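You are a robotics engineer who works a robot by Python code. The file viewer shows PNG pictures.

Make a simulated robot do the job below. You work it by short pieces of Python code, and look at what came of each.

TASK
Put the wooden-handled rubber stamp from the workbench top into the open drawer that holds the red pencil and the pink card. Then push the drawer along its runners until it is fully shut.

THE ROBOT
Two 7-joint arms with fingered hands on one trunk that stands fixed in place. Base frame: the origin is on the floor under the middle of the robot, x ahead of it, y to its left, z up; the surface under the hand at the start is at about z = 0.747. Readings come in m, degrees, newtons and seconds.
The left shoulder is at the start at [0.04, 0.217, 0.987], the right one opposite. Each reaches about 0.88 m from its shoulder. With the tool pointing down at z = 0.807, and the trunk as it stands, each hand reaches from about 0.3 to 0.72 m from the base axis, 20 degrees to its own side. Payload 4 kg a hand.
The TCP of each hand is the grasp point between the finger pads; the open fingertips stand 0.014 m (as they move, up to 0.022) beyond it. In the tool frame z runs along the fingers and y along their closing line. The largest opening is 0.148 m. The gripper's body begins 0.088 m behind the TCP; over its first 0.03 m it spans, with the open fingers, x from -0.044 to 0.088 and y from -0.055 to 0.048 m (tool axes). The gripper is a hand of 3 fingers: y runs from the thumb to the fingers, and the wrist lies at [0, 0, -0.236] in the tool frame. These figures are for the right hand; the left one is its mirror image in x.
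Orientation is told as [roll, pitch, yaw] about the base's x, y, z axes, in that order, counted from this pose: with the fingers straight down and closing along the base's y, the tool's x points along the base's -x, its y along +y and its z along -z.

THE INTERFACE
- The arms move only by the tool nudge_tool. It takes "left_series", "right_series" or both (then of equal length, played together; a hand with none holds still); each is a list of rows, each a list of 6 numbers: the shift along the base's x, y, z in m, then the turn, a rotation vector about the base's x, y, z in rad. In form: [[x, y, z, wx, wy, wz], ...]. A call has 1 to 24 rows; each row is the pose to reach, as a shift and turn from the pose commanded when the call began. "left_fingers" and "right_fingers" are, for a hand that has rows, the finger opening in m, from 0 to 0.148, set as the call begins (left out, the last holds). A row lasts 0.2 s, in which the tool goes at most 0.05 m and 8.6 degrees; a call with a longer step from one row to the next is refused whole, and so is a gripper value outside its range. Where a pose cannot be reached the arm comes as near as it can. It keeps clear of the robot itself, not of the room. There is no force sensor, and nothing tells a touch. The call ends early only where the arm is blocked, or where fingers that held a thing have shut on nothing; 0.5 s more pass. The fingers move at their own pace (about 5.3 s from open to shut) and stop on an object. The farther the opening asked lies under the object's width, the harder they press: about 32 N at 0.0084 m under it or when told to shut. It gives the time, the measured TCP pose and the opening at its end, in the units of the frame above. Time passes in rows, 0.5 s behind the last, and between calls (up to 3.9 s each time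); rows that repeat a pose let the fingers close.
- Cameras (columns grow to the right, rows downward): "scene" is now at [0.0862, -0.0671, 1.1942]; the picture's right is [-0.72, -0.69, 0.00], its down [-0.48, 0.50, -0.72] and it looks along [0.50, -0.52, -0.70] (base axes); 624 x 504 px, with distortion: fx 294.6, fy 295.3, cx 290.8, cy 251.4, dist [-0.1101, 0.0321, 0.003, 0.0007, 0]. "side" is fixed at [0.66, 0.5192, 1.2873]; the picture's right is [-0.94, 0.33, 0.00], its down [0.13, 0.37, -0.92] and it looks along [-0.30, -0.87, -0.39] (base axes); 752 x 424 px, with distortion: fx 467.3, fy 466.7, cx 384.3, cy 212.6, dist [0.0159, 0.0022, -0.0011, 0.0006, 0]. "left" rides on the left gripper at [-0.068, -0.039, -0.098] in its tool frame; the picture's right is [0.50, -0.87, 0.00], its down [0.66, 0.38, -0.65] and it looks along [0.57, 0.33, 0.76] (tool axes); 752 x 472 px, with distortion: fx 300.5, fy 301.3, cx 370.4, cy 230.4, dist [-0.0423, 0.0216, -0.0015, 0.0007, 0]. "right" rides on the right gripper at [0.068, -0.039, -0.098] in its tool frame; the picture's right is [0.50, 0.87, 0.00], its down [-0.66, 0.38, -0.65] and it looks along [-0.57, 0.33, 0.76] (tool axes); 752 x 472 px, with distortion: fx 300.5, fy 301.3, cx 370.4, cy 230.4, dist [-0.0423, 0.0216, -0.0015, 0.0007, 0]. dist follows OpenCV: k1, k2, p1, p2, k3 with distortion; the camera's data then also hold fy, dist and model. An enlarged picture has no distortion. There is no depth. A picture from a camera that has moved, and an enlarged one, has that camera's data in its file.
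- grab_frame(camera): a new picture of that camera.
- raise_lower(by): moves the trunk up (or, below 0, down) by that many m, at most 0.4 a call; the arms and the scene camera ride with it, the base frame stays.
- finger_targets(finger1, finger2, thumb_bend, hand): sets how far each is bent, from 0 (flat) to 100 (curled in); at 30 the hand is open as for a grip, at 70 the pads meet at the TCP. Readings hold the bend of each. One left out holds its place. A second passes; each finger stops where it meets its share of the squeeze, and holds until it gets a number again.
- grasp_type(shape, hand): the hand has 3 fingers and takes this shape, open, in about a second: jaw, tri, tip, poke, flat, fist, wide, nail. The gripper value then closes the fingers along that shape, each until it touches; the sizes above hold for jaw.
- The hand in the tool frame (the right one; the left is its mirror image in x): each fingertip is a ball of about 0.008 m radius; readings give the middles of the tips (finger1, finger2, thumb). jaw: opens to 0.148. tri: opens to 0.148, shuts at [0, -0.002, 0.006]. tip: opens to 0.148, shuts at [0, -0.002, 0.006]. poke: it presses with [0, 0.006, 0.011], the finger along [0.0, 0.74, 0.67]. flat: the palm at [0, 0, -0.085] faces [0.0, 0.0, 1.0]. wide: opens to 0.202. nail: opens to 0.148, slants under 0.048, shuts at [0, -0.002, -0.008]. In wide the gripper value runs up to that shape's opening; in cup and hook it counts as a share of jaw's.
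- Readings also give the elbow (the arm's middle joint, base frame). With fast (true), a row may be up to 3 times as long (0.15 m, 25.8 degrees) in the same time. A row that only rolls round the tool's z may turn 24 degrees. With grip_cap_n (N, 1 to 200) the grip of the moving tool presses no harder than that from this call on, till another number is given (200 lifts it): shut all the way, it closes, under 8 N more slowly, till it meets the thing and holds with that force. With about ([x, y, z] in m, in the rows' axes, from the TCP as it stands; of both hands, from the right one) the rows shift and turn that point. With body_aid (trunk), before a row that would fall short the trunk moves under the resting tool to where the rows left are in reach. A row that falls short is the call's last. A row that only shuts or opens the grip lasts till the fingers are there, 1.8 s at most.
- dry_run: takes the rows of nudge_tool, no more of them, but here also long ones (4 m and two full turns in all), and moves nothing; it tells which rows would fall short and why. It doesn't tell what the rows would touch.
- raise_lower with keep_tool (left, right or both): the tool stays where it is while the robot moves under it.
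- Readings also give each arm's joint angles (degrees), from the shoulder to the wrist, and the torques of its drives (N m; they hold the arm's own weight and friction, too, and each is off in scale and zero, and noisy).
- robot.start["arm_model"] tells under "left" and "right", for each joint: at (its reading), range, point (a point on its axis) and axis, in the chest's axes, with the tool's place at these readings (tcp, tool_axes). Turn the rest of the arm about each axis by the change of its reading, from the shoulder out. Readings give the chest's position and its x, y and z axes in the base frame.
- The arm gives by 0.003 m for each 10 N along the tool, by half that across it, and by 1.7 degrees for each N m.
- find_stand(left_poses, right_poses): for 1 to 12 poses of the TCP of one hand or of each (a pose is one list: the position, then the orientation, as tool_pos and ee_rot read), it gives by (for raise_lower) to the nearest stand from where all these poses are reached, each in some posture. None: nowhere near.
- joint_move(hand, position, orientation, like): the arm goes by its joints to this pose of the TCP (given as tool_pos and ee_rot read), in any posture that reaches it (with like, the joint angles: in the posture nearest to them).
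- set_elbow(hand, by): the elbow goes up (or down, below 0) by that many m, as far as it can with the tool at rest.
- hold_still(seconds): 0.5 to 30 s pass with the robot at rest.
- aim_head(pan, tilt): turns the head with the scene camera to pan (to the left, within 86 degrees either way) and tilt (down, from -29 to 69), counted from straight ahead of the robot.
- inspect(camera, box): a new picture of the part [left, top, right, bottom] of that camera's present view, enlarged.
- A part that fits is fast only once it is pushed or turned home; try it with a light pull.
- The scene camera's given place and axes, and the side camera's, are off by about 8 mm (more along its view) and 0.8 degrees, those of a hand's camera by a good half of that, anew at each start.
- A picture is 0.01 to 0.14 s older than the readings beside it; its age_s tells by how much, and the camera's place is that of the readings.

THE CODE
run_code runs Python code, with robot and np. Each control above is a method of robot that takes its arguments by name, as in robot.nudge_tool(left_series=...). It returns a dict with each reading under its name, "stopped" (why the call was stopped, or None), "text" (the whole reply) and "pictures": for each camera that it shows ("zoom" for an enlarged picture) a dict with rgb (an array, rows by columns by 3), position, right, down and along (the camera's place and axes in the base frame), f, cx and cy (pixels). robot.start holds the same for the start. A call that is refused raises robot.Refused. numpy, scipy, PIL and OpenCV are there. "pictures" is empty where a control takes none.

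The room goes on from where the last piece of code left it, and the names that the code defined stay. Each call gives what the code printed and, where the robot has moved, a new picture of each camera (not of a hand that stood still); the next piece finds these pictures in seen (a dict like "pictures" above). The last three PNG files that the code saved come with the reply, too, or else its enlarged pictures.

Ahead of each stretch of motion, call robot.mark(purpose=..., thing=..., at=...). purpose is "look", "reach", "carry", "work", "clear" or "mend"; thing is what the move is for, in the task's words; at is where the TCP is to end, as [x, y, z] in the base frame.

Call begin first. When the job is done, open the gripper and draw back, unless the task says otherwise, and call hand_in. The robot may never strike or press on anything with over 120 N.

Request:
begin()

```text
The code runs in /workdir/runs/start0.
time_s: 0.0
left_tool_pos: [0.4509, -0.0432, 1.1574]
left_ee_rot: [0.1, 0.0, 0.0]
left_width: 0.1477
left_shape: jaw
left_bend: [30.0, 30.0, 30.0]
left_fingertips: [[-0.0709, 0.0402, 0.0052], [0.0714, 0.0406, 0.0064], [-0.0004, -0.0815, 0.0066]]
left_joint angles: [142.1, -10.3, -115.1, 35.4, -95.7, 151.1, -106.3]
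left_joint torques: [13.07, 5.17, 2.61, -3.12, -0.06, 0.25, -0.07]
left_elbow: [0.2651, 0.1223, 1.2587]
right_tool_pos: [0.3429, -0.3938, 1.0917]
right_ee_rot: [0.0, 0.1, 0.0]
right_width: 0.1481
right_shape: jaw
right_bend: [30.0, 30.0, 30.0]
right_fingertips: [[0.0709, 0.0412, 0.0059], [-0.0709, 0.0407, 0.0064], [0.0003, -0.0822, 0.006]]
right_joint angles: [0.5, 142.8, 12.4, 93.8, -75.1, 116.3, 63.4]
right_joint torques: [6.78, 9.3, 3.72, -4.21, -0.1, -0.12, -0.08]
right_elbow: [0.0651, -0.4335, 1.2844]
trunk travel left (down, up): [-0.157, 0.349]
chest position: [0.0038, -0.0021, 0.9851]
chest axes: [[1.0, 0.0002, -0.0033], [-0.0002, 1.0, 0.0019], [0.0033, -0.0019, 1.0]]
head pan, tilt: [-46.1, 43.8]
at 0 s; pictures: scene, right, left, side
```

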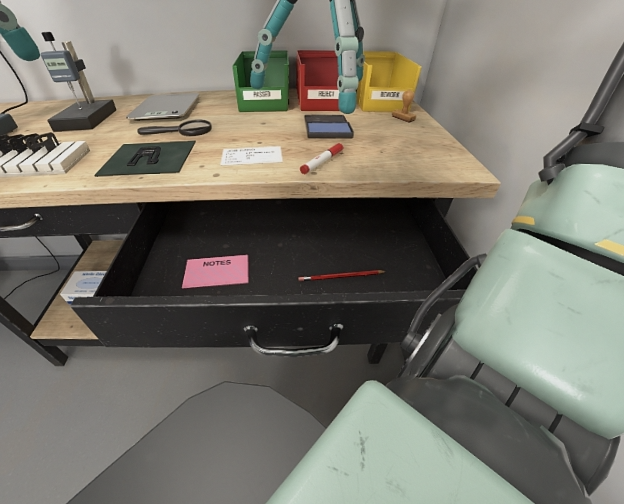

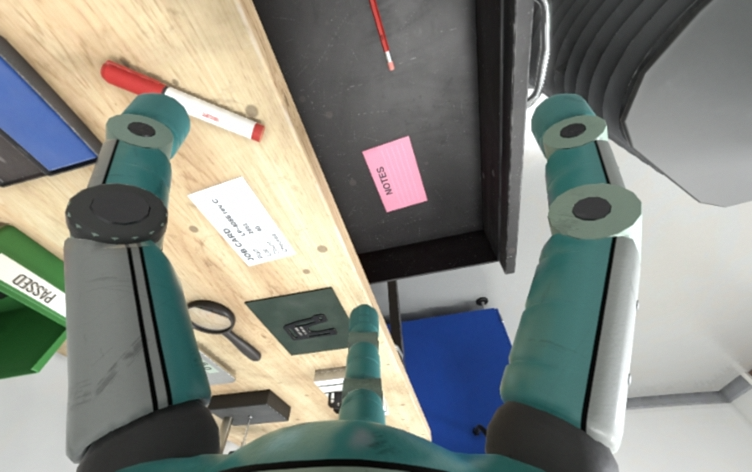

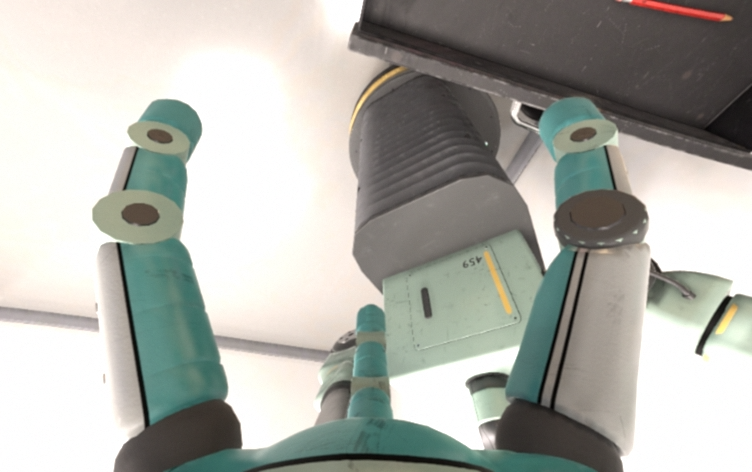

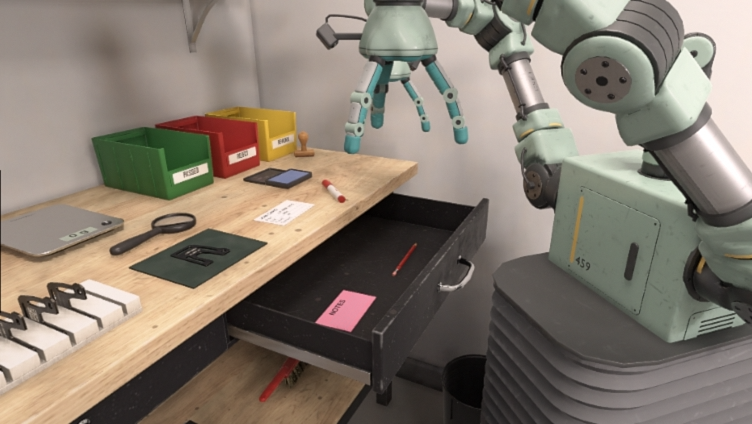

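```python
import numpy as np, cv2
from PIL import Image
print(robot.start.keys())
for k,v in robot.start['pictures'].items():
    print(k,{a:b for a,b in v.items() if a!='rgb'})
print(robot.start['arm_model'])
z1=robot.inspect(camera='scene',box=[370,70,450,135])
z2=robot.inspect(camera='side',box=[265,115,345,175])
for z in (z1,z2):
    print(z['text'])
    print({a:(b if a!='rgb' else b.shape) for a,b in z['pictures']['zoom'].items()})
```

```text
dict_keys(['stopped', 'text', 'time_s', 'left_tool_pos', 'left_ee_rot', 'left_width', 'left_shape', 'left_bend', 'left_fingertips', 'left_joint angles', 'left_joint torques', 'left_elbow', 'right_tool_pos', 'right_ee_rot', 'right_width', 'right_shape', 'right_bend', 'right_fingertips', 'right_joint angles', 'right_joint torques', 'right_elbow', 'trunk travel left (down, up)', 'chest position', 'chest axes', 'head pan, tilt', 'pictures', 'arm_model'])
scene {'position': array([ 0.0862, -0.0671,  1.1942]), 'right': array([-0.7207, -0.6932,  0.001 ]), 'down': array([-0.4825,  0.5006, -0.7188]), 'along': array([ 0.4978, -0.5185, -0.6952]), 'f': 294.6, 'cx': 290.8, 'cy': 251.4, 'fy': 295.3, 'dist': array([-0.1101,  0.0321,  0.003 ,  0.0007,  0.    ]), 'model': 'radial', 'age_s': 0.044}
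right {'position': array([ 0.2754, -0.4336,  1.1893]), 'right': array([-0.4991,  0.8665,  0.0017]), 'down': array([0.6557, 0.3765, 0.6545]), 'along': array([ 0.5666,  0.3278, -0.7561]), 'f': 300.5, 'cx': 370.4, 'cy': 230.4, 'fy': 301.3, 'dist': array([-0.0423,  0.0216, -0.0015,  0.0007,  0.    ]), 'model': 'radial', 'age_s': 0.04}
left {'position': array([ 0.5186, -0.0838,  1.2548]), 'right': array([-4.992e-01, -8.665e-01, -6.000e-04]), 'down': array([-0.6556,  0.3773,  0.6541]), 'along': array([-0.5665,  0.327 , -0.7564]), 'f': 300.5, 'cx': 370.4, 'cy': 230.4, 'fy': 301.3, 'dist': array([-0.0423,  0.0216, -0.0015,  0.0007,  0.    ]), 'model': 'radial', 'age_s': 0.043}
side {'position': array([0.66  , 0.5192, 1.2873]), 'right': array([-0.9444,  0.3288,  0.    ]), 'down': array([ 0.1275,  0.3663, -0.9217]), 'along': array([-0.3031, -0.8705, -0.3878]), 'f': 467.3, 'cx': 384.3, 'cy': 212.6, 'fy': 466.7, 'dist': array([ 0.0159,  0.0022, -0.0011,  0.0006,  0.    ]), 'model': 'radial', 'age_s': 0.037}
{'left': {'at': [142.15, -10.32, -115.08, 35.37, -95.7, 151.09, -106.27], 'range': [[-66.0, 170.0], [-23.0, 147.0], [-147.0, 147.0], [2.0, 144.0], [-164.0, 164.0], [-164.0, 164.0], [-172.0, 172.0]], 'point': [[0.0368, 0.1483, 0.0007], [0.0368, 0.2185, 0.0005], [0.1026, 0.199, 0.0859], [0.2634, 0.1268, 0.2735], [0.3238, 0.0868, 0.3331], [0.4423, -0.0381, 0.411], [0.4426, -0.0383, 0.356]], 'axis': [[0.0, -1.0, 0.0019], [-0.7916, 0.0012, 0.611], [-0.6011, 0.1777, -0.7791], [0.7634, 0.416, -0.4941], [-0.627, 0.6611, -0.4121], [-0.2456, 0.8329, 0.496], [-0.0059, 0.0033, 1.0]], 'slides': [False, False, False, False, False, False, False], 'tcp': [0.4437, -0.0389, 0.1753], 'tool_axes': [[-1.0, -0.0001, -0.0059], [-0.0001, 1.0, -0.0033], [0.0059, -0.0033, -1.0]]}, 'right': {'at': [0.51, 142.81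, 12.4, 93.82, -75.12, 116.32, 63.43], 'range': [[-66.0, 170.0], [-23.0, 147.0], [-147.0, 147.0], [2.0, 144.0], [-164.0, 164.0], [-164.0, 164.0], [-172.0, 172.0]], 'point': [[0.0368, -0.1445, 0.0012], [0.0368, -0.2146, 0.0014], [0.0357, -0.2807, 0.0888], [0.0625, -0.4297, 0.297], [0.1507, -0.4287, 0.329], [0.3346, -0.3888, 0.3456], [0.335, -0.3889, 0.2906]], 'axis': [[0.0, -1.0, 0.0019], [-0.9999, 0.0, -0.0122], [-0.0097, -0.6029, 0.7977], [-0.2219, 0.7792, 0.5862], [0.9735, 0.2111, 0.0879], [0.3913, 0.7728, -0.4997], [0.0064, -0.0025, -1.0]], 'slides': [False, False, False, False, False, False, False], 'tcp': [0.3361, -0.3894, 0.1099], 'tool_axes': [[-1.0, 0.001, -0.0064], [0.001, 1.0, -0.0025], [0.0064, -0.0025, -1.0]]}}
6.65 times; it has an f, cx and cy of its own
{'position': array([ 0.0862, -0.0671,  1.1942]), 'right': array([-0.7207, -0.6932,  0.001 ]), 'down': array([-0.4825,  0.5006, -0.7188]), 'along': array([ 0.4978, -0.5185, -0.6952]), 'f': 1957.7, 'cx': -526.0, 'cy': 1296.9, 'age_s': 0.044, 'rgb': (503, 624, 3)}
7.01 times; it has an f, cx and cy of its own
{'position': array([0.66  , 0.5192, 1.2873]), 'right': array([-0.9444,  0.3288,  0.    ]), 'down': array([ 0.1275,  0.3663, -0.9217]), 'along': array([-0.3031, -0.8705, -0.3878]), 'f': 3274.1, 'cx': 930.9, 'cy': 683.6, 'age_s': 0.037, 'rgb': (421, 752, 3)}
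at 0 s; pictures: 002_zoom.png, 003_zoom.png
```

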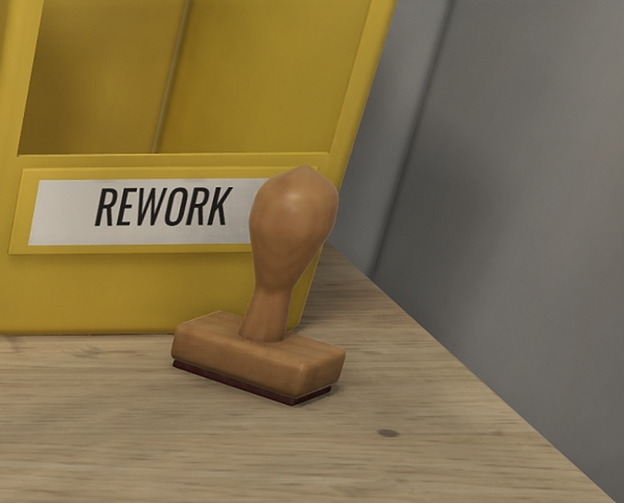

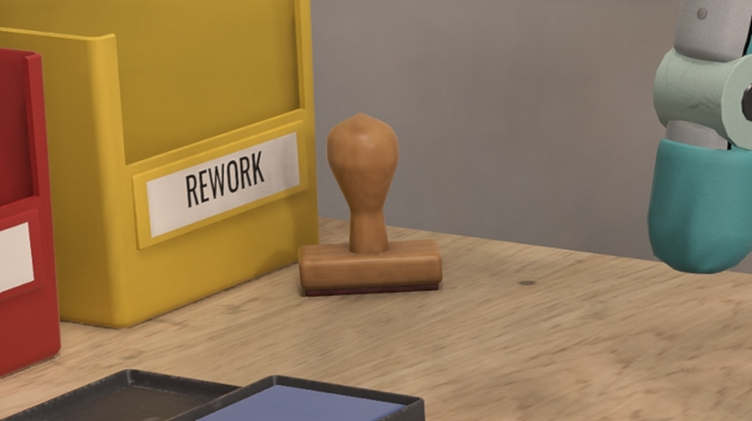

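```python
def ray(c,u,v):
    f=c['f'];fy=c.get('fy',f)
    K=np.array([[f,0,c['cx']],[0,fy,c['cy']],[0,0,1.]])
    if 'dist' in c:
        p=cv2.undistortPointsIter(np.array([[[u,v]]],float),K,np.array(c['dist'],float),None,None,(cv2.TERM_CRITERIA_COUNT|cv2.TERM_CRITERIA_EPS,100,1e-9))[0,0]
    else: p=np.array([(u-c['cx'])/f,(v-c['cy'])/fy])
    d=p[0]*np.array(c['right'])+p[1]*np.array(c['down'])+np.array(c['along'])
    return np.array(c['position'],float),d/np.linalg.norm(d)
def proj(c,P):
    P=np.atleast_2d(np.array(P,float))
    R=np.array([c['right'],c['down'],c['along']]);q=(P-c['position'])@R.T
    f=c['f'];fy=c.get('fy',f)
    K=np.array([[f,0,c['cx']],[0,fy,c['cy']],[0,0,1.]])
    return cv2.projectPoints(q,np.zeros(3),np.zeros(3),K,np.array(c.get('dist',np.zeros(5)),float))[0][:,0]
def tri(*rays):
    A=np.zeros((3,3));b=np.zeros(3)
    for o,d in rays:
        M=np.eye(3)-np.outer(d,d);A+=M;b+=M@o
    P=np.linalg.solve(A,b)
    return P,[round(float(np.linalg.norm(np.cross(P-o,d))),4) for o,d in rays]
def onz(c,u,v,z):
    o,d=ray(c,u,v);return o+d*(z-o[2])/d[2]
np.set_printoptions(precision=4,suppress=True)
S=robot.start['pictures'];A=z1['pictures']['zoom'];B=z2['pictures']['zoom']
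print('stamp top',tri(ray(A,305,167),ray(B,361,113)))
print('neck base',tri(ray(A,262,334),ray(B,369,249)))
print('bench corner',tri(ray(S['scene'],501,183),ray(S['side'],418,162)))
print('pencil tip',tri(ray(S['scene'],385,271),ray(S['side'],417,243),ray(S['left'],733,18)))
print('pencil end',tri(ray(S['scene'],298,279),ray(S['side'],393,275),ray(S['right'],392,70)))
print('card',tri(ray(S['scene'],187,259),ray(S['side'],315,322),ray(S['right'],387,212)))
print('card',tri(ray(S['scene'],248,255),ray(S['side'],343,290),ray(S['right'],362,151)))
z3=robot.inspect(camera='scene',box=[50,170,290,370])
z4=robot.inspect(camera='scene',box=[270,160,520,370])
z5=robot.inspect(camera='side',box=[200,170,520,424])
```

```text
stamp top (array([ 0.4337, -0.8798,  0.9772]), [0.0102, 0.0102])
neck base (array([ 0.4344, -0.883 ,  0.9165]), [0.0104, 0.0104])
bench corner (array([ 0.1249, -0.7216,  0.8942]), [0.0097, 0.0097])
pencil tip (array([ 0.2226, -0.4912,  0.7448]), [0.005, 0.0071, 0.0026])
pencil end (array([ 0.3421, -0.3551,  0.7429]), [0.0017, 0.0073, 0.0059])
card (array([ 0.5478, -0.2317,  0.7468]), [0.0046, 0.008, 0.0077])
card (array([ 0.4661, -0.3316,  0.7429]), [0.0025, 0.0076, 0.0064])
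at 0 s; pictures: 004_zoom.png, 005_zoom.png, 006_zoom.png
```

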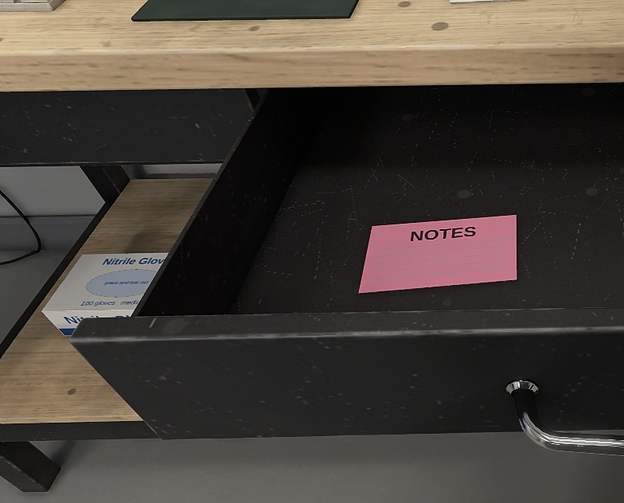

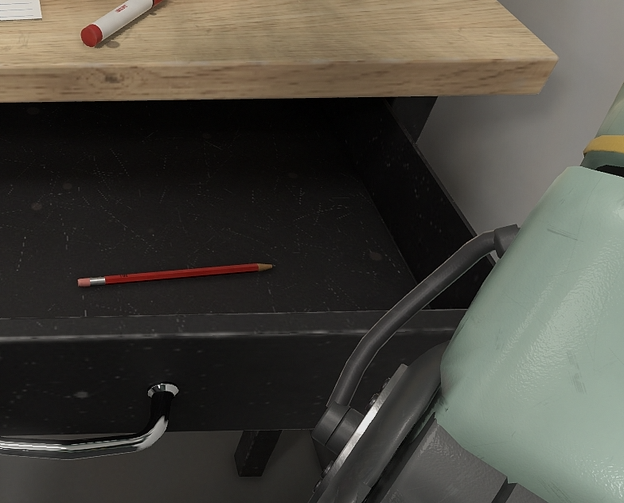

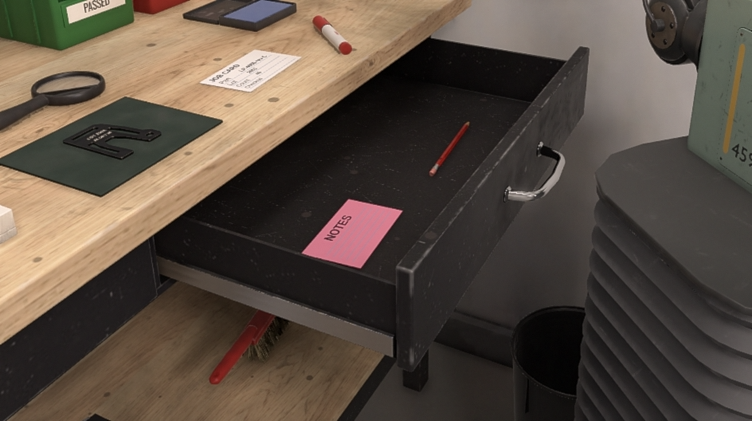

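```python
Z={}
def zoom(name,cam,box):
    r=robot.inspect(camera=cam,box=box);Z[name]=r['pictures']['zoom'];Z[name]['cam']=cam;return Z[name]
Z['A']=A;Z['B']=B;A['cam']='scene';B['cam']='side'
for n,z,c in (('s3',z3,'scene'),('s4',z4,'scene'),('d5',z5,'side')):
    Z[n]=z['pictures']['zoom'];Z[n]['cam']=c
zoom('s6','scene',[85,105,365,300])
zoom('d6','side',[120,160,360,295])
zoom('r6','right',[170,40,560,370])
```

```text
at 0 s; pictures: 007_zoom.png, 008_zoom.png, 009_zoom.png
```

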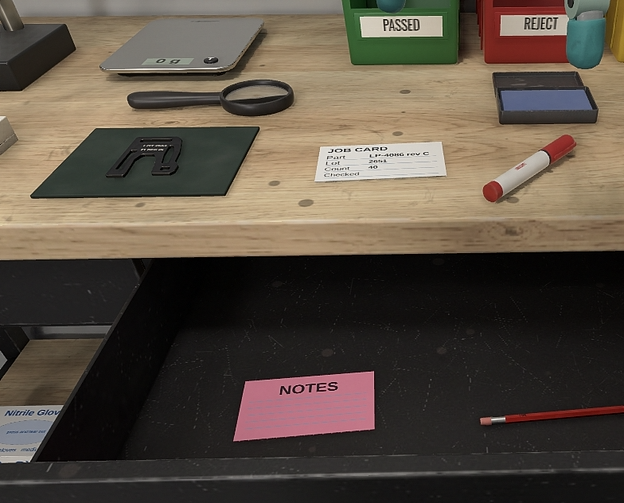

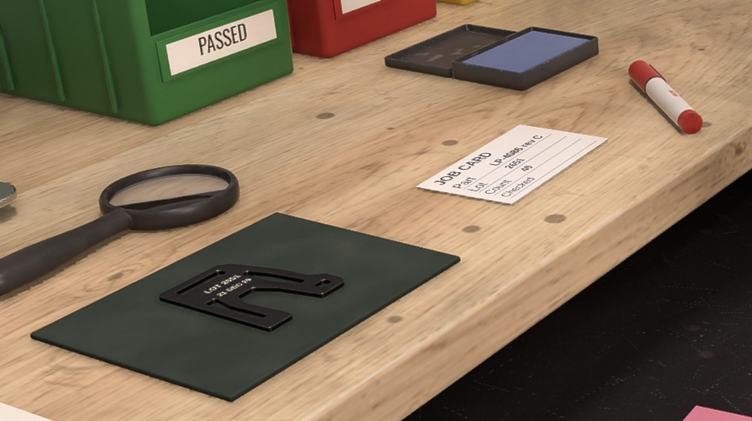

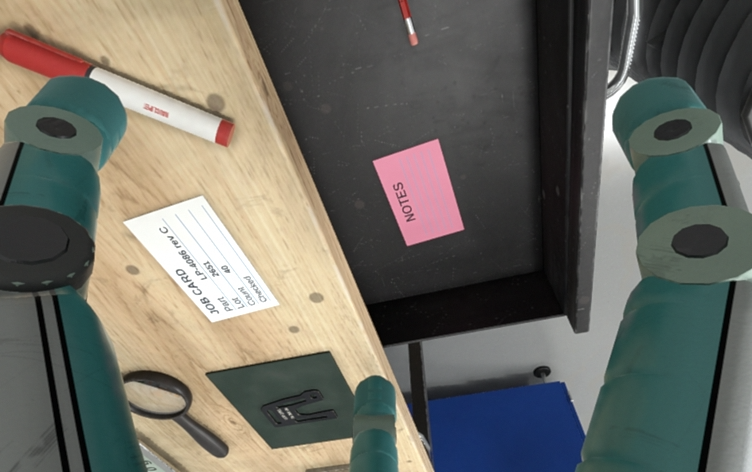

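```python
from scipy.optimize import least_squares
from scipy.spatial.transform import Rotation as Rot
for k in S: 
    S[k]['cam']=k; Z[k]=S[k]
obs={
'jTL':[('s6',319,146),('d6',416,186),('r6',212,322)],
'jTR':[('s6',442,141),('d6',521,124),('r6',123,222)],
'jBR':[('s6',446,176),('d6',608,138),('r6',203,195)],
'jBL':[('s6',314,181),('d6',511,204),('r6',279,304)],
'k1':[('s6',305,203),('d6',555,218),('r6',316.5,297)],
'k2':[('s6',274,183),('d6',471,229),('r6',294,329)],
'k3':[('s6',349,134),('d6',450,142),('r6',132,270)],
'mTR':[('s6',259,127),('d6',277,212),('r6',206,373)],
'mBR':[('s6',226,194),('d6',460,257),('r6',330,351)],
'mTL':[('s6',95,128),('d6',31,334),('r6',272,448)],
'mBL':[('s6',30,196),('d6',231,399)],
'pTL':[('s3',372,226),('d5',303,252),('r6',407,246)],
'pTR':[('s3',517,214),('d5',349,199),('r6',373,160)],
'pBR':[('s3',517,279),('d5',403,210),('r6',438,139)],
'pBL':[('s3',359,293),('d5',361,268),('r6',464,230)],
'cend':[('s4',78,283),('d5',431,175),('r6',415,45)],
'ctip':[('s4',273,266),('d5',469,122),('left',733,18)],
'dfl':[('s3',71,337),('d5',411,270),('r6',589,332),('left',348,47)],
'stop':[('A',305,167),('B',361,113)],
'sneck':[('A',262,334),('B',369,249)],
'bc':[('s4',558,58),('side',418,162)],
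}
cams=['scene','side','right','left']
corr={c:np.zeros(6) for c in cams}
def fix(c,cr=None):
    cr=corr if cr is None else cr
    e=cr[c['cam']]
    R=np.array([c['right'],c['down'],c['along']]).T
    u,_,vt=np.linalg.svd(R);R=u@vt
    R2=R@Rot.from_rotvec(e[3:]).as_matrix()
    o={k:v for k,v in c.items()}
    o['position']=np.array(c['position'])+R@e[:3];o['right'],o['down'],o['along']=R2.T
    return o
def bundle():
    global corr,PT,zb
    names=list(obs)
    P0=np.array([tri(*[ray(Z[n],u,v) for n,u,v in obs[k]])[0] for k in names])
    def res(x):
        cr={c:x[6*i:6*i+6] for i,c in enumerate(cams)};zb=x[24];P=x[25:].reshape(-1,3)
        r=[]
        for c in cams:
            s=1 if c in('scene','side') else .55
            r+=list(cr[c][:3]/(np.array([.005,.005,.008])*s))+list(cr[c][3:]/(np.radians(.55)*s))
        F={}
        for k,p in zip(names,P):
            for n,u,v in obs[k]:
                if n not in F:F[n]=fix(Z[n],cr)
                sig=max(1.0,Z[n]['f']/900)
                r+=list((proj(F[n],p)[0]-[u,v])/sig)
            if k[0] in 'jk': r.append((p[2]-zb)/.0005)
            if k[0]=='m': r.append((p[2]-zb-.003)/.001)
            if k[0]=='p': r.append((p[2]-.7475)/.0015)
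        return np.array(r)
    s=least_squares(res,np.r_[np.zeros(24),.895,P0.ravel()],loss='soft_l1')
    x=s.x;corr={c:x[6*i:6*i+6] for i,c in enumerate(cams)};zb=x[24]
    PT=dict(zip(names,x[25:].reshape(-1,3)))
    print('cost',s.cost,'zb',zb)
    for c in cams:print(c,corr[c][:3],np.degrees(corr[c][3:]))
    for k in names:print(k,PT[k],[np.round(proj(fix(Z[n]),PT[k])[0]-[u,v],1).tolist() for n,u,v in obs[k]])
bundle()
zoom('d7','side',[205,280,405,400])
zoom('d8','side',[370,150,520,300])
zoom('s8','scene',[230,285,360,375])
```

```text
cost 62.64769838109666 zb 0.898546674965908
scene [ 0.0019 -0.0008  0.016 ] [-0.0988  0.0842  0.4904]
side [-0.001  -0.0047 -0.0016] [ 0.1425 -0.3363 -0.0442]
right [ 0.0025 -0.0011 -0.0025] [ 0.2903  0.3281 -0.0123]
left [-0.0013 -0.0017 -0.001 ] [ 0.1399 -0.1273 -0.1184]
jTL [ 0.6314 -0.4227  0.8991] [[0.6, 1.0], [-1.4, 1.5], [0.1, -0.4]]
jTR [ 0.5471 -0.5193  0.8989] [[-0.7, 0.7], [-0.8, 0.4], [-0.2, -1.0]]
jBR [ 0.4902 -0.4688  0.8986] [[0.0, -0.1], [0.4, 1.0], [-0.1, 0.1]]
jBL [ 0.5741 -0.3734  0.8989] [[0.3, 0.8], [-0.9, 0.8], [-0.0, -0.2]]
k1 [ 0.5491 -0.3446  0.8983] [[0.4, -0.6], [0.4, -0.2], [0.3, 0.9]]
k2 [ 0.6021 -0.3463  0.8983] [[-0.1, -0.3], [0.4, -0.9], [0.1, 0.4]]
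k3 [ 0.6004 -0.5032  0.8982] [[47.5, -1.5], [-0.3, -0.7], [1.0, 0.7]]
mTR [ 0.7183 -0.4056  0.901 ] [[-0.3, -0.4], [0.9, 0.4], [-0.3, 0.3]]
mBR [ 0.6129 -0.3009  0.9009] [[-0.7, -0.4], [1.4, -0.0], [-0.7, 0.0]]
mTL [ 0.8449 -0.2794  0.9018] [[0.1, 0.3], [-0.2, -0.1], [0.0, -0.0]]
mBL [ 0.7397 -0.174   0.9015] [[-0.1, 0.3], [-0.2, -0.5]]
pTL [ 0.5442 -0.2353  0.7484] [[0.3, -0.3], [-0.6, 0.6], [1.0, -0.5]]
pTR [ 0.463  -0.3335  0.747 ] [[-0.0, 0.2], [0.2, -0.4], [-0.2, 0.3]]
pBR [ 0.4051 -0.284   0.7473] [[-0.0, -0.3], [-0.1, 0.2], [0.3, -0.2]]
pBL [ 0.487  -0.1865  0.7474] [[-0.2, -0.3], [-0.2, -0.0], [0.3, -0.7]]
cend [ 0.3403 -0.3565  0.7466] [[-0.6, 0.0], [0.4, -0.2], [-0.3, -0.3]]
ctip [ 0.2277 -0.4913  0.7457] [[0.0, -0.3], [0.4, 0.3], [-0.1, -0.1]]
dfl [ 0.4795 -0.0281  0.8569] [[-0.0, 0.5], [0.0, -0.6], [-0.6, 0.2], [-0.1, -0.1]]
stop [ 0.4391 -0.9011  0.9716] [[-0.0, 0.1], [-0.1, -0.5]]
sneck [ 0.4395 -0.9027  0.9109] [[-0.1, 0.5], [-0.3, -1.9]]
bc [ 0.1299 -0.725   0.8928] [[-0.0, 0.0], [-0.0, -0.0]]
at 0 s; pictures: 010_zoom.png, 011_zoom.png, 012_zoom.png
```

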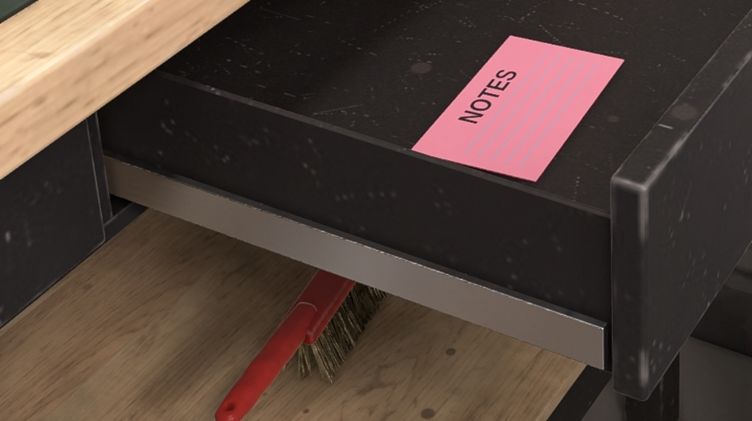

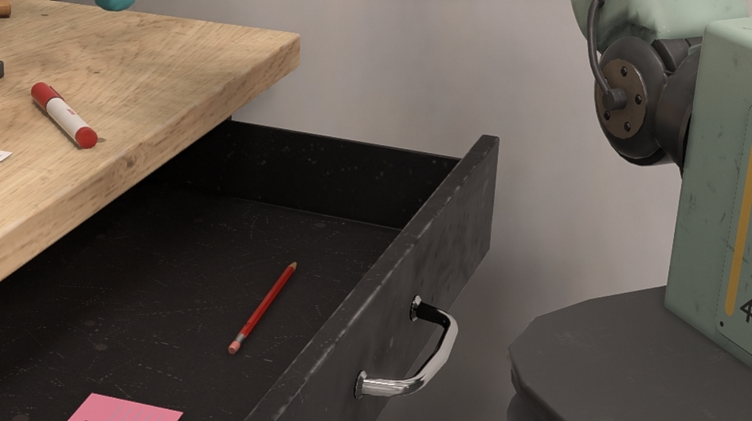

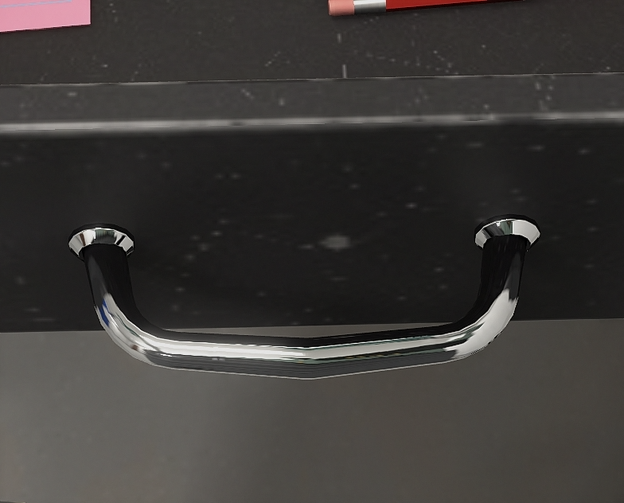

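```python
obs['k3']=obs['k3'][1:]
obs['bc']=[('s4',558,58),('d8',300,35)]
obs['bcl']=[('s4',539,94),('d8',299,67)]
obs['hL']=[('s8',101,242),('d8',360,384)]
obs['hR']=[('s8',507,232),('d8',415,307)]
obs['hM']=[('s8',308,358),('d8',440,358)]
obs['dfbl']=[('s3',161,439),('d7',644,401)]
bundle()
F={n:fix(Z[n]) for n in Z}
# bench front edge
e=[onz(F['s6'],5,225,zb),onz(F['s6'],620,219,zb),onz(F['s4'],558,58,zb),onz(F['r6'],225,0,zb),onz(F['r6'],362,310,zb)]
print(np.array(e))
zt=PT['dfl'][2]
print('front',onz(F['d8'],499,138,zt),PT['dfl'],onz(F['s8'],0,127,zt),onz(F['s8'],620,118,zt))
print('stamp base')
for uv in [(173,366),(295,405),(331,392)]:print(onz(F['A'],*uv,zb))
for uv in [(304,296),(439,289)]:print(onz(F['B'],*uv,zb))
print('bin')
for uv in [(0,333),(170,334),(298,329)]:print(onz(F['A'],*uv,zb))
for uv in [(125,328),(298,262)]:print(onz(F['B'],*uv,zb))
```

```text
cost 15.00094471056947 zb 0.8983639697742225
scene [ 0.0024 -0.0008  0.0169] [-0.0993 -0.0143  0.4841]
side [-0.0012 -0.0052 -0.0025] [ 0.1144 -0.3333 -0.1238]
right [ 0.0028 -0.001  -0.0025] [ 0.2881  0.3047 -0.004 ]
left [-0.0011 -0.0019 -0.0007] [ 0.1394 -0.1498 -0.115 ]
jTL [ 0.6318 -0.4226  0.8989] [[0.6, 0.8], [-1.5, 1.5], [0.1, -0.3]]
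jTR [ 0.5476 -0.5192  0.8986] [[-0.4, 0.5], [-0.9, 0.4], [-0.1, -0.9]]
jBR [ 0.4905 -0.4687  0.8984] [[0.2, -0.3], [0.4, 1.2], [-0.1, 0.2]]
jBL [ 0.5745 -0.3732  0.8987] [[0.3, 0.6], [-0.8, 0.9], [0.0, -0.2]]
k1 [ 0.5494 -0.3445  0.8981] [[0.4, -0.7], [0.5, -0.1], [0.3, 0.9]]
k2 [ 0.6025 -0.3461  0.8981] [[-0.1, -0.4], [0.5, -0.8], [0.1, 0.4]]
k3 [ 0.6005 -0.5039  0.8982] [[0.2, -1.5], [0.1, 0.2]]
mTR [ 0.7189 -0.4054  0.9008] [[-0.2, -0.5], [0.8, 0.3], [-0.2, 0.3]]
mBR [ 0.6132 -0.3007  0.9007] [[-0.7, -0.5], [1.5, 0.0], [-0.7, -0.0]]
mTL [ 0.8455 -0.279   0.9015] [[0.1, 0.3], [-0.3, -0.2], [0.2, -0.1]]
mBL [ 0.7402 -0.1738  0.9013] [[-0.1, 0.3], [-0.2, -0.5]]
pTL [ 0.5443 -0.2351  0.7484] [[0.4, -0.3], [-0.7, 0.5], [1.1, -0.4]]
pTR [ 0.4632 -0.3332  0.747 ] [[0.1, 0.2], [0.1, -0.4], [-0.1, 0.4]]
pBR [ 0.4053 -0.2838  0.7474] [[0.1, -0.3], [-0.2, 0.2], [0.3, -0.1]]
pBL [ 0.4871 -0.1863  0.7474] [[-0.2, -0.2], [-0.3, -0.1], [0.4, -0.7]]
cend [ 0.3404 -0.3562  0.7468] [[-0.3, 0.1], [0.3, -0.2], [-0.3, -0.1]]
ctip [ 0.2282 -0.4902  0.7464] [[0.1, -0.3], [0.3, 0.3], [-0.1, -0.1]]
dfl [ 0.4795 -0.0282  0.8569] [[-0.1, 0.5], [-0.0, -0.7], [-0.6, 0.0], [-0.1, -0.2]]
stop [ 0.4399 -0.9     0.971 ] [[0.0, -0.2], [0.1, 0.7]]
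sneck [ 0.4403 -0.9013  0.9104] [[-0.0, 0.3], [-0.2, -0.9]]
bc [ 0.1311 -0.725   0.8918] [[-0.0, 0.2], [-0.2, -0.4]]
bcl [ 0.1298 -0.7284  0.855 ] [[-0.0, 0.2], [-0.2, -0.6]]
hL [ 0.2989 -0.204   0.7968] [[0.0, -0.1], [0.2, 0.1]]
hR [ 0.2084 -0.2952  0.7961] [[0.0, -0.2], [0.3, 0.3]]
hM [ 0.2259 -0.2215  0.7945] [[-0.0, 0.0], [-0.0, -0.0]]
dfbl [ 0.4801 -0.0253  0.7397] [[0.0, -0.1], [0.1, 0.1]]
[[ 0.7095 -0.1408  0.8984]
 [ 0.3226 -0.516   0.8984]
 [ 0.1303 -0.7107  0.8984]
 [ 0.3529 -0.4915  0.8984]
 [ 0.5422 -0.299   0.8984]]
front [ 0.0392 -0.4645  0.8569] [ 0.4795 -0.0282  0.8569] [ 0.3161 -0.1889  0.8569] [ 0.1893 -0.3129  0.8569]
stamp base
[ 0.4642 -0.8788  0.8984]
[ 0.4077 -0.8725  0.8984]
[ 0.4039 -0.895   0.8984]
[ 0.4738 -0.8762  0.8984]
[ 0.416  -0.8681  0.8984]
bin
[ 0.5373 -0.8648  0.8984]
[ 0.4841 -0.912   0.8984]
[ 0.4476 -0.954   0.8984]
[ 0.5528 -0.8517  0.8984]
[ 0.4677 -0.9327  0.8984]
at 0 s; pictures: none, as the robot has not moved
```

```python
obs['k5']=[('A',388,433),('B',526,283)]
obs['k4']=[('s6',405,92),('d6',325,115.5)]
bundle()
F={n:fix(Z[n]) for n in Z}
ang=np.radians(44.7)
U=np.array([-np.cos(ang),-np.sin(ang),0]);N=np.array([np.sin(ang),-np.cos(ang),0]);UP=np.array([0,0,1.])
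def unz(p):return np.array([p@U,p@N,p[2]])
def W(u,n,z):return U*u+N*n+UP*z
def onplane(c,u,v,nrm,d0):
    o,d=ray(c,u,v);return o+d*(d0-o@nrm)/(d@nrm)
for k in PT:print(k,unz(PT[k]))
zl=PT['dfbl'][2]
print('neighbour front',unz(onz(F['d7'],105,241,zl)),unz(onz(F['d7'],0,326,zl)),unz(onz(F['s3'],0,167,zl)),unz(onz(F['s3'],220,162,zl)))
print('own front low',unz(onz(F['s3'],500,433,zl)),unz(onz(F['s4'],300,429,zl)))
print('side wall top',tri(ray(F['s3'],137,315),ray(F['d7'],610,217)))
print('wall base',unz(onz(F['d5'],440,345,0)),unz(onz(F['d5'],505,365,0)))
o1,d1=ray(F['scene'],432,50);o2,d2=ray(F['side'],257,50)
t=np.linalg.solve(np.c_[d1[:2],-d2[:2]],(o2-o1)[:2]);print('room corner',unz(o1+t[0]*d1))
for uv in [(173,366),(295,405),(331,392)]:print(onz(F['A'],*uv,zb))
for uv in [(304,296),(439,289)]:print(onz(F['B'],*uv,zb))
zoom('d9','side',[300,0,500,170])
zoom('d10','side',[140,280,280,400])
zoom('s9','scene',[225,0,385,125])
```

```text
cost 18.35025747906961 zb 0.8987002933899216
scene [0.0027 0.0005 0.0172] [0.1367 0.0438 0.3142]
side [-0.0019 -0.0013 -0.0027] [ 0.3855 -0.2929 -0.0788]
right [ 0.0027 -0.001  -0.0029] [ 0.335   0.221  -0.1441]
left [-0.0008 -0.0018 -0.0015] [ 0.1484 -0.1053 -0.0502]
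jTL [ 0.632  -0.4232  0.8994] [[0.8, 1.2], [-1.7, 1.9], [0.2, -0.3]]
jTR [ 0.5478 -0.52    0.8992] [[-0.3, 1.1], [-1.4, 1.2], [-0.1, -0.9]]
jBR [ 0.4906 -0.4695  0.8988] [[0.4, 0.2], [0.0, 1.9], [-0.1, 0.2]]
jBL [ 0.5745 -0.3739  0.8991] [[0.5, 0.8], [-0.9, 1.1], [0.0, -0.1]]
k1 [ 0.5494 -0.3451  0.8985] [[0.5, -0.6], [0.4, 0.0], [0.3, 1.1]]
k2 [ 0.6026 -0.3467  0.8984] [[0.0, -0.3], [0.4, -0.6], [0.1, 0.5]]
k3 [ 0.6006 -0.5048  0.8986] [[-0.1, -0.6], [0.1, -0.0]]
mTR [ 0.719  -0.4059  0.9014] [[-0.0, -0.3], [0.6, 0.5], [-0.2, 0.5]]
mBR [ 0.6132 -0.3013  0.9009] [[-0.6, -0.5], [1.6, 0.0], [-0.6, 0.1]]
mTL [ 0.8456 -0.2792  0.9018] [[0.2, 0.3], [-0.4, -0.4], [0.3, -0.0]]
mBL [ 0.7402 -0.174   0.9011] [[-0.2, 0.1], [-0.0, -0.8]]
pTL [ 0.5442 -0.2363  0.7483] [[0.3, -0.3], [-0.7, 0.5], [1.1, -0.4]]
pTR [ 0.4631 -0.3346  0.7473] [[0.1, 0.3], [0.0, -0.3], [-0.1, 0.4]]
pBR [ 0.4051 -0.2852  0.7475] [[0.1, -0.2], [-0.2, 0.2], [0.3, -0.1]]
pBL [ 0.4869 -0.1876  0.7472] [[-0.3, -0.2], [-0.2, -0.2], [0.3, -0.8]]
cend [ 0.3403 -0.3576  0.7474] [[-0.3, 0.1], [0.2, -0.2], [-0.2, -0.2]]
ctip [ 0.2281 -0.491   0.7481] [[0.0, -0.2], [0.2, 0.2], [-0.1, -0.0]]
dfl [ 0.4794 -0.0289  0.8557] [[-0.2, 0.3], [0.2, -0.6], [-0.9, -0.2], [-0.1, -0.2]]
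stop [ 0.4397 -0.8984  0.9746] [[0.0, -0.2], [0.1, 0.6]]
sneck [ 0.4401 -0.8999  0.9142] [[-0.0, 0.3], [-0.2, -1.2]]
bc [ 0.1313 -0.7235  0.895 ] [[-0.0, 0.1], [-0.1, -0.4]]
bcl [ 0.1301 -0.727   0.8584] [[-0.0, 0.2], [-0.2, -0.6]]
hL [ 0.2986 -0.2053  0.7966] [[0.0, -0.1], [0.1, 0.1]]
hR [ 0.2081 -0.2963  0.7966] [[0.0, -0.1], [0.1, 0.1]]
hM [ 0.2256 -0.2228  0.7944] [[-0.0, 0.1], [-0.2, -0.1]]
dfbl [ 0.48   -0.0267  0.7384] [[0.0, -0.2], [0.4, 0.3]]
k5 [ 0.3725 -0.8795  0.8985] [[-0.6, -1.3], [4.1, -2.3]]
k4 [ 0.6853 -0.5922  0.8985] [[-0.3, -0.7], [0.5, -0.4]]
jTL [-0.1515  0.7453  0.8994]
jTR [-0.0236  0.7549  0.8992]
jBR [-0.0185  0.6788  0.8988]
jBL [-0.1454  0.6699  0.8991]
k1 [-0.1478  0.6318  0.8985]
k2 [-0.1844  0.6703  0.8984]
k3 [-0.0718  0.7812  0.8986]
mTR [-0.2256  0.7942  0.9014]
mBR [-0.2239  0.6455  0.9009]
mTL [-0.4046  0.7932  0.9018]
mBL [-0.4038  0.6444  0.9011]
pTL [-0.2206  0.5508  0.7483]
pTR [-0.0938  0.5635  0.7473]
pBR [-0.0874  0.4877  0.7475]
pBL [-0.2141  0.4758  0.7472]
cend [0.0097 0.4936 0.7474]
ctip [0.1832 0.5095 0.7481]
dfl [-0.3204  0.3578  0.8557]
stop [0.3194 0.9479 0.9746]
sneck [0.3202 0.9492 0.9142]
bc [0.4156 0.6066 0.895 ]
bcl [0.4189 0.6082 0.8584]
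hL [-0.0679  0.356   0.7966]
hR [0.0605 0.357  0.7966]
hM [-0.0036  0.317   0.7944]
dfbl [-0.3224  0.3566  0.7384]
k5 [0.3538 0.8872 0.8985]
k4 [-0.0706  0.903   0.8985]
neighbour front [-0.3463  0.6565  0.7384] [-0.4164  0.6564  0.7384] [-0.6151  0.6506  0.7384] [-0.3992  0.6536  0.7384]
own front low [-0.0889  0.3563  0.7384] [0.167  0.3582 0.7384]
side wall top (array([ 0.4914, -0.0555,  0.8286]), [0.0071, 0.0071])
wall base [0.4722 0.6844 0.    ] [0.4796 0.5252 0.    ]
room corner [0.4784 1.2322 1.0331]
[ 0.4684 -0.8873  0.8987]
[ 0.4113 -0.8807  0.8987]
[ 0.4076 -0.9038  0.8987]
[ 0.4719 -0.8865  0.8987]
[ 0.4137 -0.8784  0.8987]
at 0 s; pictures: 013_zoom.png, 014_zoom.png, 015_zoom.png
```

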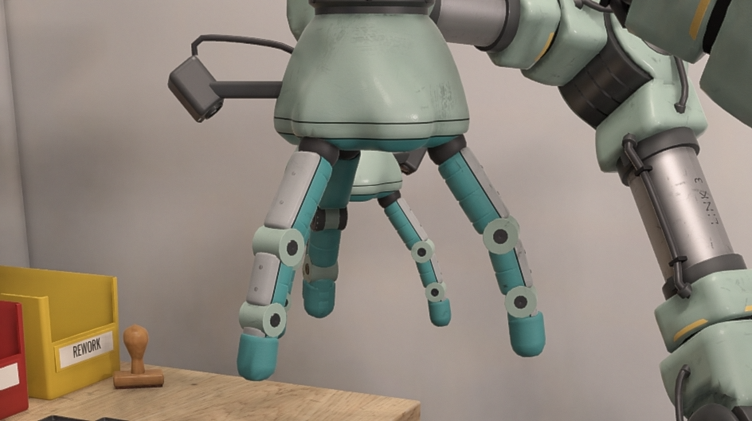

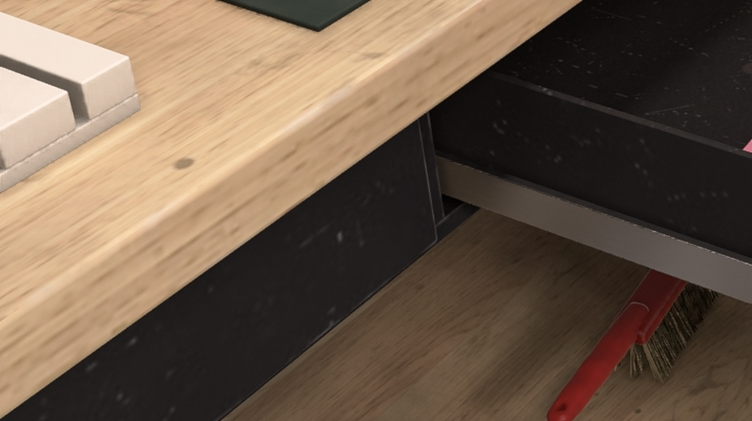

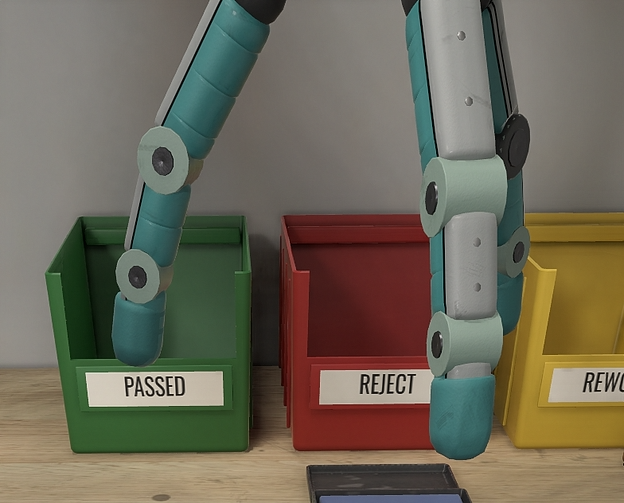

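```python
R0=np.diag([-1.,1,-1])
def R_of(rpy):return Rot.from_euler('xyz',rpy,degrees=True).as_matrix()@R0
def rpy_of(R):return Rot.from_matrix(R@R0.T).as_euler('xyz',degrees=True)
def Rtool(head,tilt,roll=0):
    # head: degrees from N toward -U (left); tilt from vertical; thumb on top
    h=np.radians(head);t=np.radians(tilt)
    d=N*np.cos(h)-U*np.sin(h)
    a=d*np.sin(t)-UP*np.cos(t);w=d*np.cos(t)+UP*np.sin(t)
    y=-w;x=np.cross(y,a)
    return np.c_[x,y,a]@Rot.from_euler('z',roll,degrees=True).as_matrix()
cmdP=np.array(robot.start['right_tool_pos']);cmdR=R_of(robot.start['right_ee_rot'])
def rows(poses,P=None,R=None):
    P=cmdP if P is None else P;R=cmdR if R is None else R
    return [list(map(float,np.r_[p-P,Rot.from_matrix(r@R.T).as_rotvec()])) for p,r in poses]
G=np.array([0.440,-0.899,0.957])
for t in (40,45,50,55,60):
    Rg=Rtool(-14,t)
    r=robot.dry_run(right_series=rows([(G-0.1*Rg[:,2],Rg),(G,Rg)]))
    print(t,r['text'])
    print('  ',robot.find_stand(right_poses=[list(map(float,np.r_[G,rpy_of(Rg)]))])['text'])
print(r.keys())
```

```text
40 right hand would fall short: row 2 (row 2: the arm is stretched; short by 0.019 m and 0.0 degrees; the last pose is in reach with the trunk moved by 0.05 m; with body_aid the robot looks for a place from which the rows are in reach)
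right fingertips at the last pose, as now bent (base frame): [[0.364, -0.91, 0.927], [0.486, -0.838, 0.928], [0.473, -0.955, 1.007]]
   by: None
45 every row is in reach
right fingertips at the last pose, as now bent (base frame): [[0.366, -0.913, 0.925], [0.488, -0.84, 0.926], [0.471, -0.951, 1.012]]
   by: None
50 every row is in reach
right fingertips at the last pose, as now bent (base frame): [[0.367, -0.915, 0.923], [0.489, -0.843, 0.924], [0.468, -0.947, 1.018]]
   by: 0.1
55 every row is in reach
right fingertips at the last pose, as now bent (base frame): [[0.369, -0.918, 0.921], [0.491, -0.845, 0.922], [0.466, -0.942, 1.022]]
   by: 0.1
60 every row is in reach
right fingertips at the last pose, as now bent (base frame): [[0.37, -0.921, 0.92], [0.492, -0.848, 0.92], [0.463, -0.938, 1.027]]
   by: 0.1
dict_keys(['stopped', 'text', 'every row is in reach', 'right fingertips at the last pose, as now bent (base frame)', 'pictures'])
at 0 s; pictures: scene, side
```

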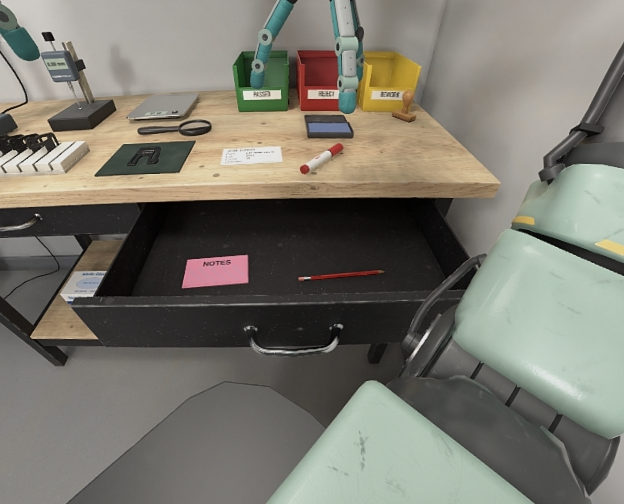

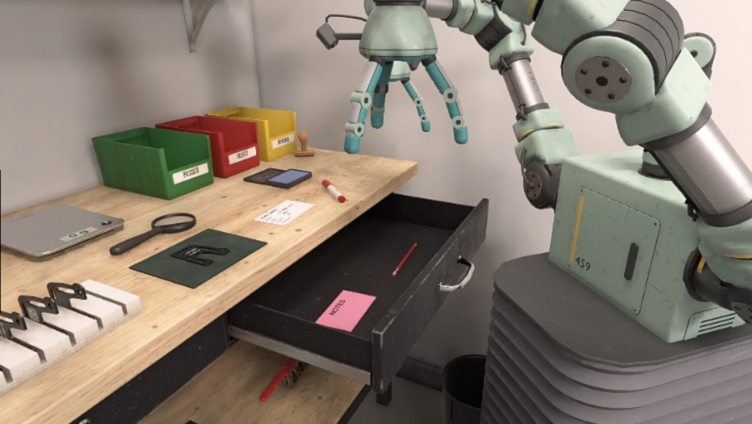

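```python
AM=robot.start['arm_model']
CH=np.array(robot.start['chest position']);CA=np.array(robot.start['chest axes']).T
def fk(q,hand='right',dz=0):
    m=AM[hand];R=np.eye(3);t=np.zeros(3);pts=[]
    for i in range(7):
        p=np.array(m['point'][i]);a=np.array(m['axis'][i]);a/=np.linalg.norm(a)
        pts.append(R@p+t)
        Ri=Rot.from_rotvec(a*np.radians(q[i]-m['at'][i])).as_matrix()
        t=t+R@(p-Ri@p);R=R@Ri
    tcp=R@np.array(m['tcp'])+t;Rt=R@np.array(m['tool_axes']).T
    f=lambda p:CA@p+CH+UP*dz
    return f(tcp),CA@Rt,[f(p) for p in pts]
q0=np.array(robot.start['right_joint angles'])
print(fk(q0)[0],cmdP,fk(q0)[2][3],robot.start['right_elbow'])
def ik(P,R,qi,hand='right',dz=0,wq=2e-5):
    rg=np.array(AM[hand]['range'])
    def res(q):
        p,r,_=fk(q,hand,dz)
        return np.r_[p-P,0.2*Rot.from_matrix(r@R.T).as_rotvec(),wq*(q-qi)]
    s=least_squares(res,np.clip(qi,rg[:,0]+.1,rg[:,1]-.1),bounds=(rg[:,0],rg[:,1]),x_scale=50,max_nfev=60)
    return s.x,np.linalg.norm(s.fun[:6])
rng=np.random.default_rng(0)
def sols(P,R,hand='right',dz=0,n=12):
    rg=np.array(AM[hand]['range']);out=[]
    for i in range(n):
        q,e=ik(P,R,rng.uniform(rg[:,0],rg[:,1]),hand,dz,1e-6)
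        if e<1e-3:out.append(q)
    return out
Rg=Rtool(-14,50)
base=[(G-0.1*Rg[:,2],Rg),(G,Rg),(G-0.04*Rg[:,2]+UP*.04,Rg)]
for (u,n,hd) in [(-0.04,0.50,60),(-0.04,0.50,75),(-0.04,0.48,90),(-0.04,0.54,45),(-0.04,0.55,30),(0.05,0.44,90),(-0.15,0.43,70)]:
    Rp=Rtool(hd,50)
    r=robot.dry_run(right_series=rows(base+[(W(u+.05,n+.05,1.0),Rtool(hd*.8,50)),(W(u,n,.92),Rp),(W(u,n,.805),Rp)]))
    print((u,n,hd),r['text'].split('\n')[0])
    for q in sols(W(u,n,.805),Rp,n=6):print('    ',q.round(0),unz(fk(q)[2][3]))
```

```text
[ 0.3405 -0.3917  1.0931] [ 0.3429 -0.3938  1.0917] [ 0.0674 -0.4324  1.281 ] [0.0651, -0.4335, 1.2844]
(-0.04, 0.5, 60) right hand would fall short: row 5, 6 (row 5: joint 4 at its end (1 is at the shoulder); short by 0.053 m and 6.0 degrees; the last pose is in reach with the trunk moved by 0.15 m; with body_aid the robot looks for a place from which the rows are in reach)
(-0.04, 0.5, 75) every row is in reach
     [  34.  105.  -52.  143. -132.   27.   29.] [0.3934 0.4205 1.0562]
     [  46.  103.  -62.  143. -128.   31.   22.] [0.4002 0.4179 1.0353]
     [114.   2. 118. 143.  57. 130. 140.] [-0.0895  0.4471  1.1237]
(-0.04, 0.48, 90) every row is in reach
     [ -30.   68.   39.  138. -107.   70.  -31.] [0.3951 0.4009 0.8723]
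     [159.  42. 144. 138.  74.  38. 172.] [0.2211 0.4455 1.2218]
     [   3.  117.  -35.  138.    5.    5. -104.] [0.3461 0.4302 1.1391]
(-0.04, 0.54, 45) right hand would fall short: row 5, 6 (row 5: joint 4 at its end (1 is at the shoulder); short by 0.038 m and 3.0 degrees; the last pose is in reach with the trunk moved by 0.15 m; with body_aid the robot looks for a place from which the rows are in reach)
(-0.04, 0.55, 30) right hand would fall short: row 5, 6 (row 5: joint 4 at its end (1 is at the shoulder); short by 0.049 m and 3.0 degrees; the last pose is in reach with the trunk moved by 0.15 m; with body_aid the robot looks for a place from which the rows are in reach)
(0.05, 0.44, 90) every row is in reach
     [  26.  126.  -69.  142. -159.  -18.   59.] [0.3951 0.352  1.1645]
     [ 59. 121. -83. 142. 136. -28. 131.] [0.4532 0.3173 1.0725]
(-0.15, 0.43, 70) right hand would fall short: row 5, 6 (row 5: joint 4 at its end (1 is at the shoulder); short by 0.106 m and 14.0 degrees; the last pose is in reach with the trunk moved by 0.15 m; with body_aid the robot looks for a place from which the rows are in reach)
at 0 s; pictures: scene, side
```

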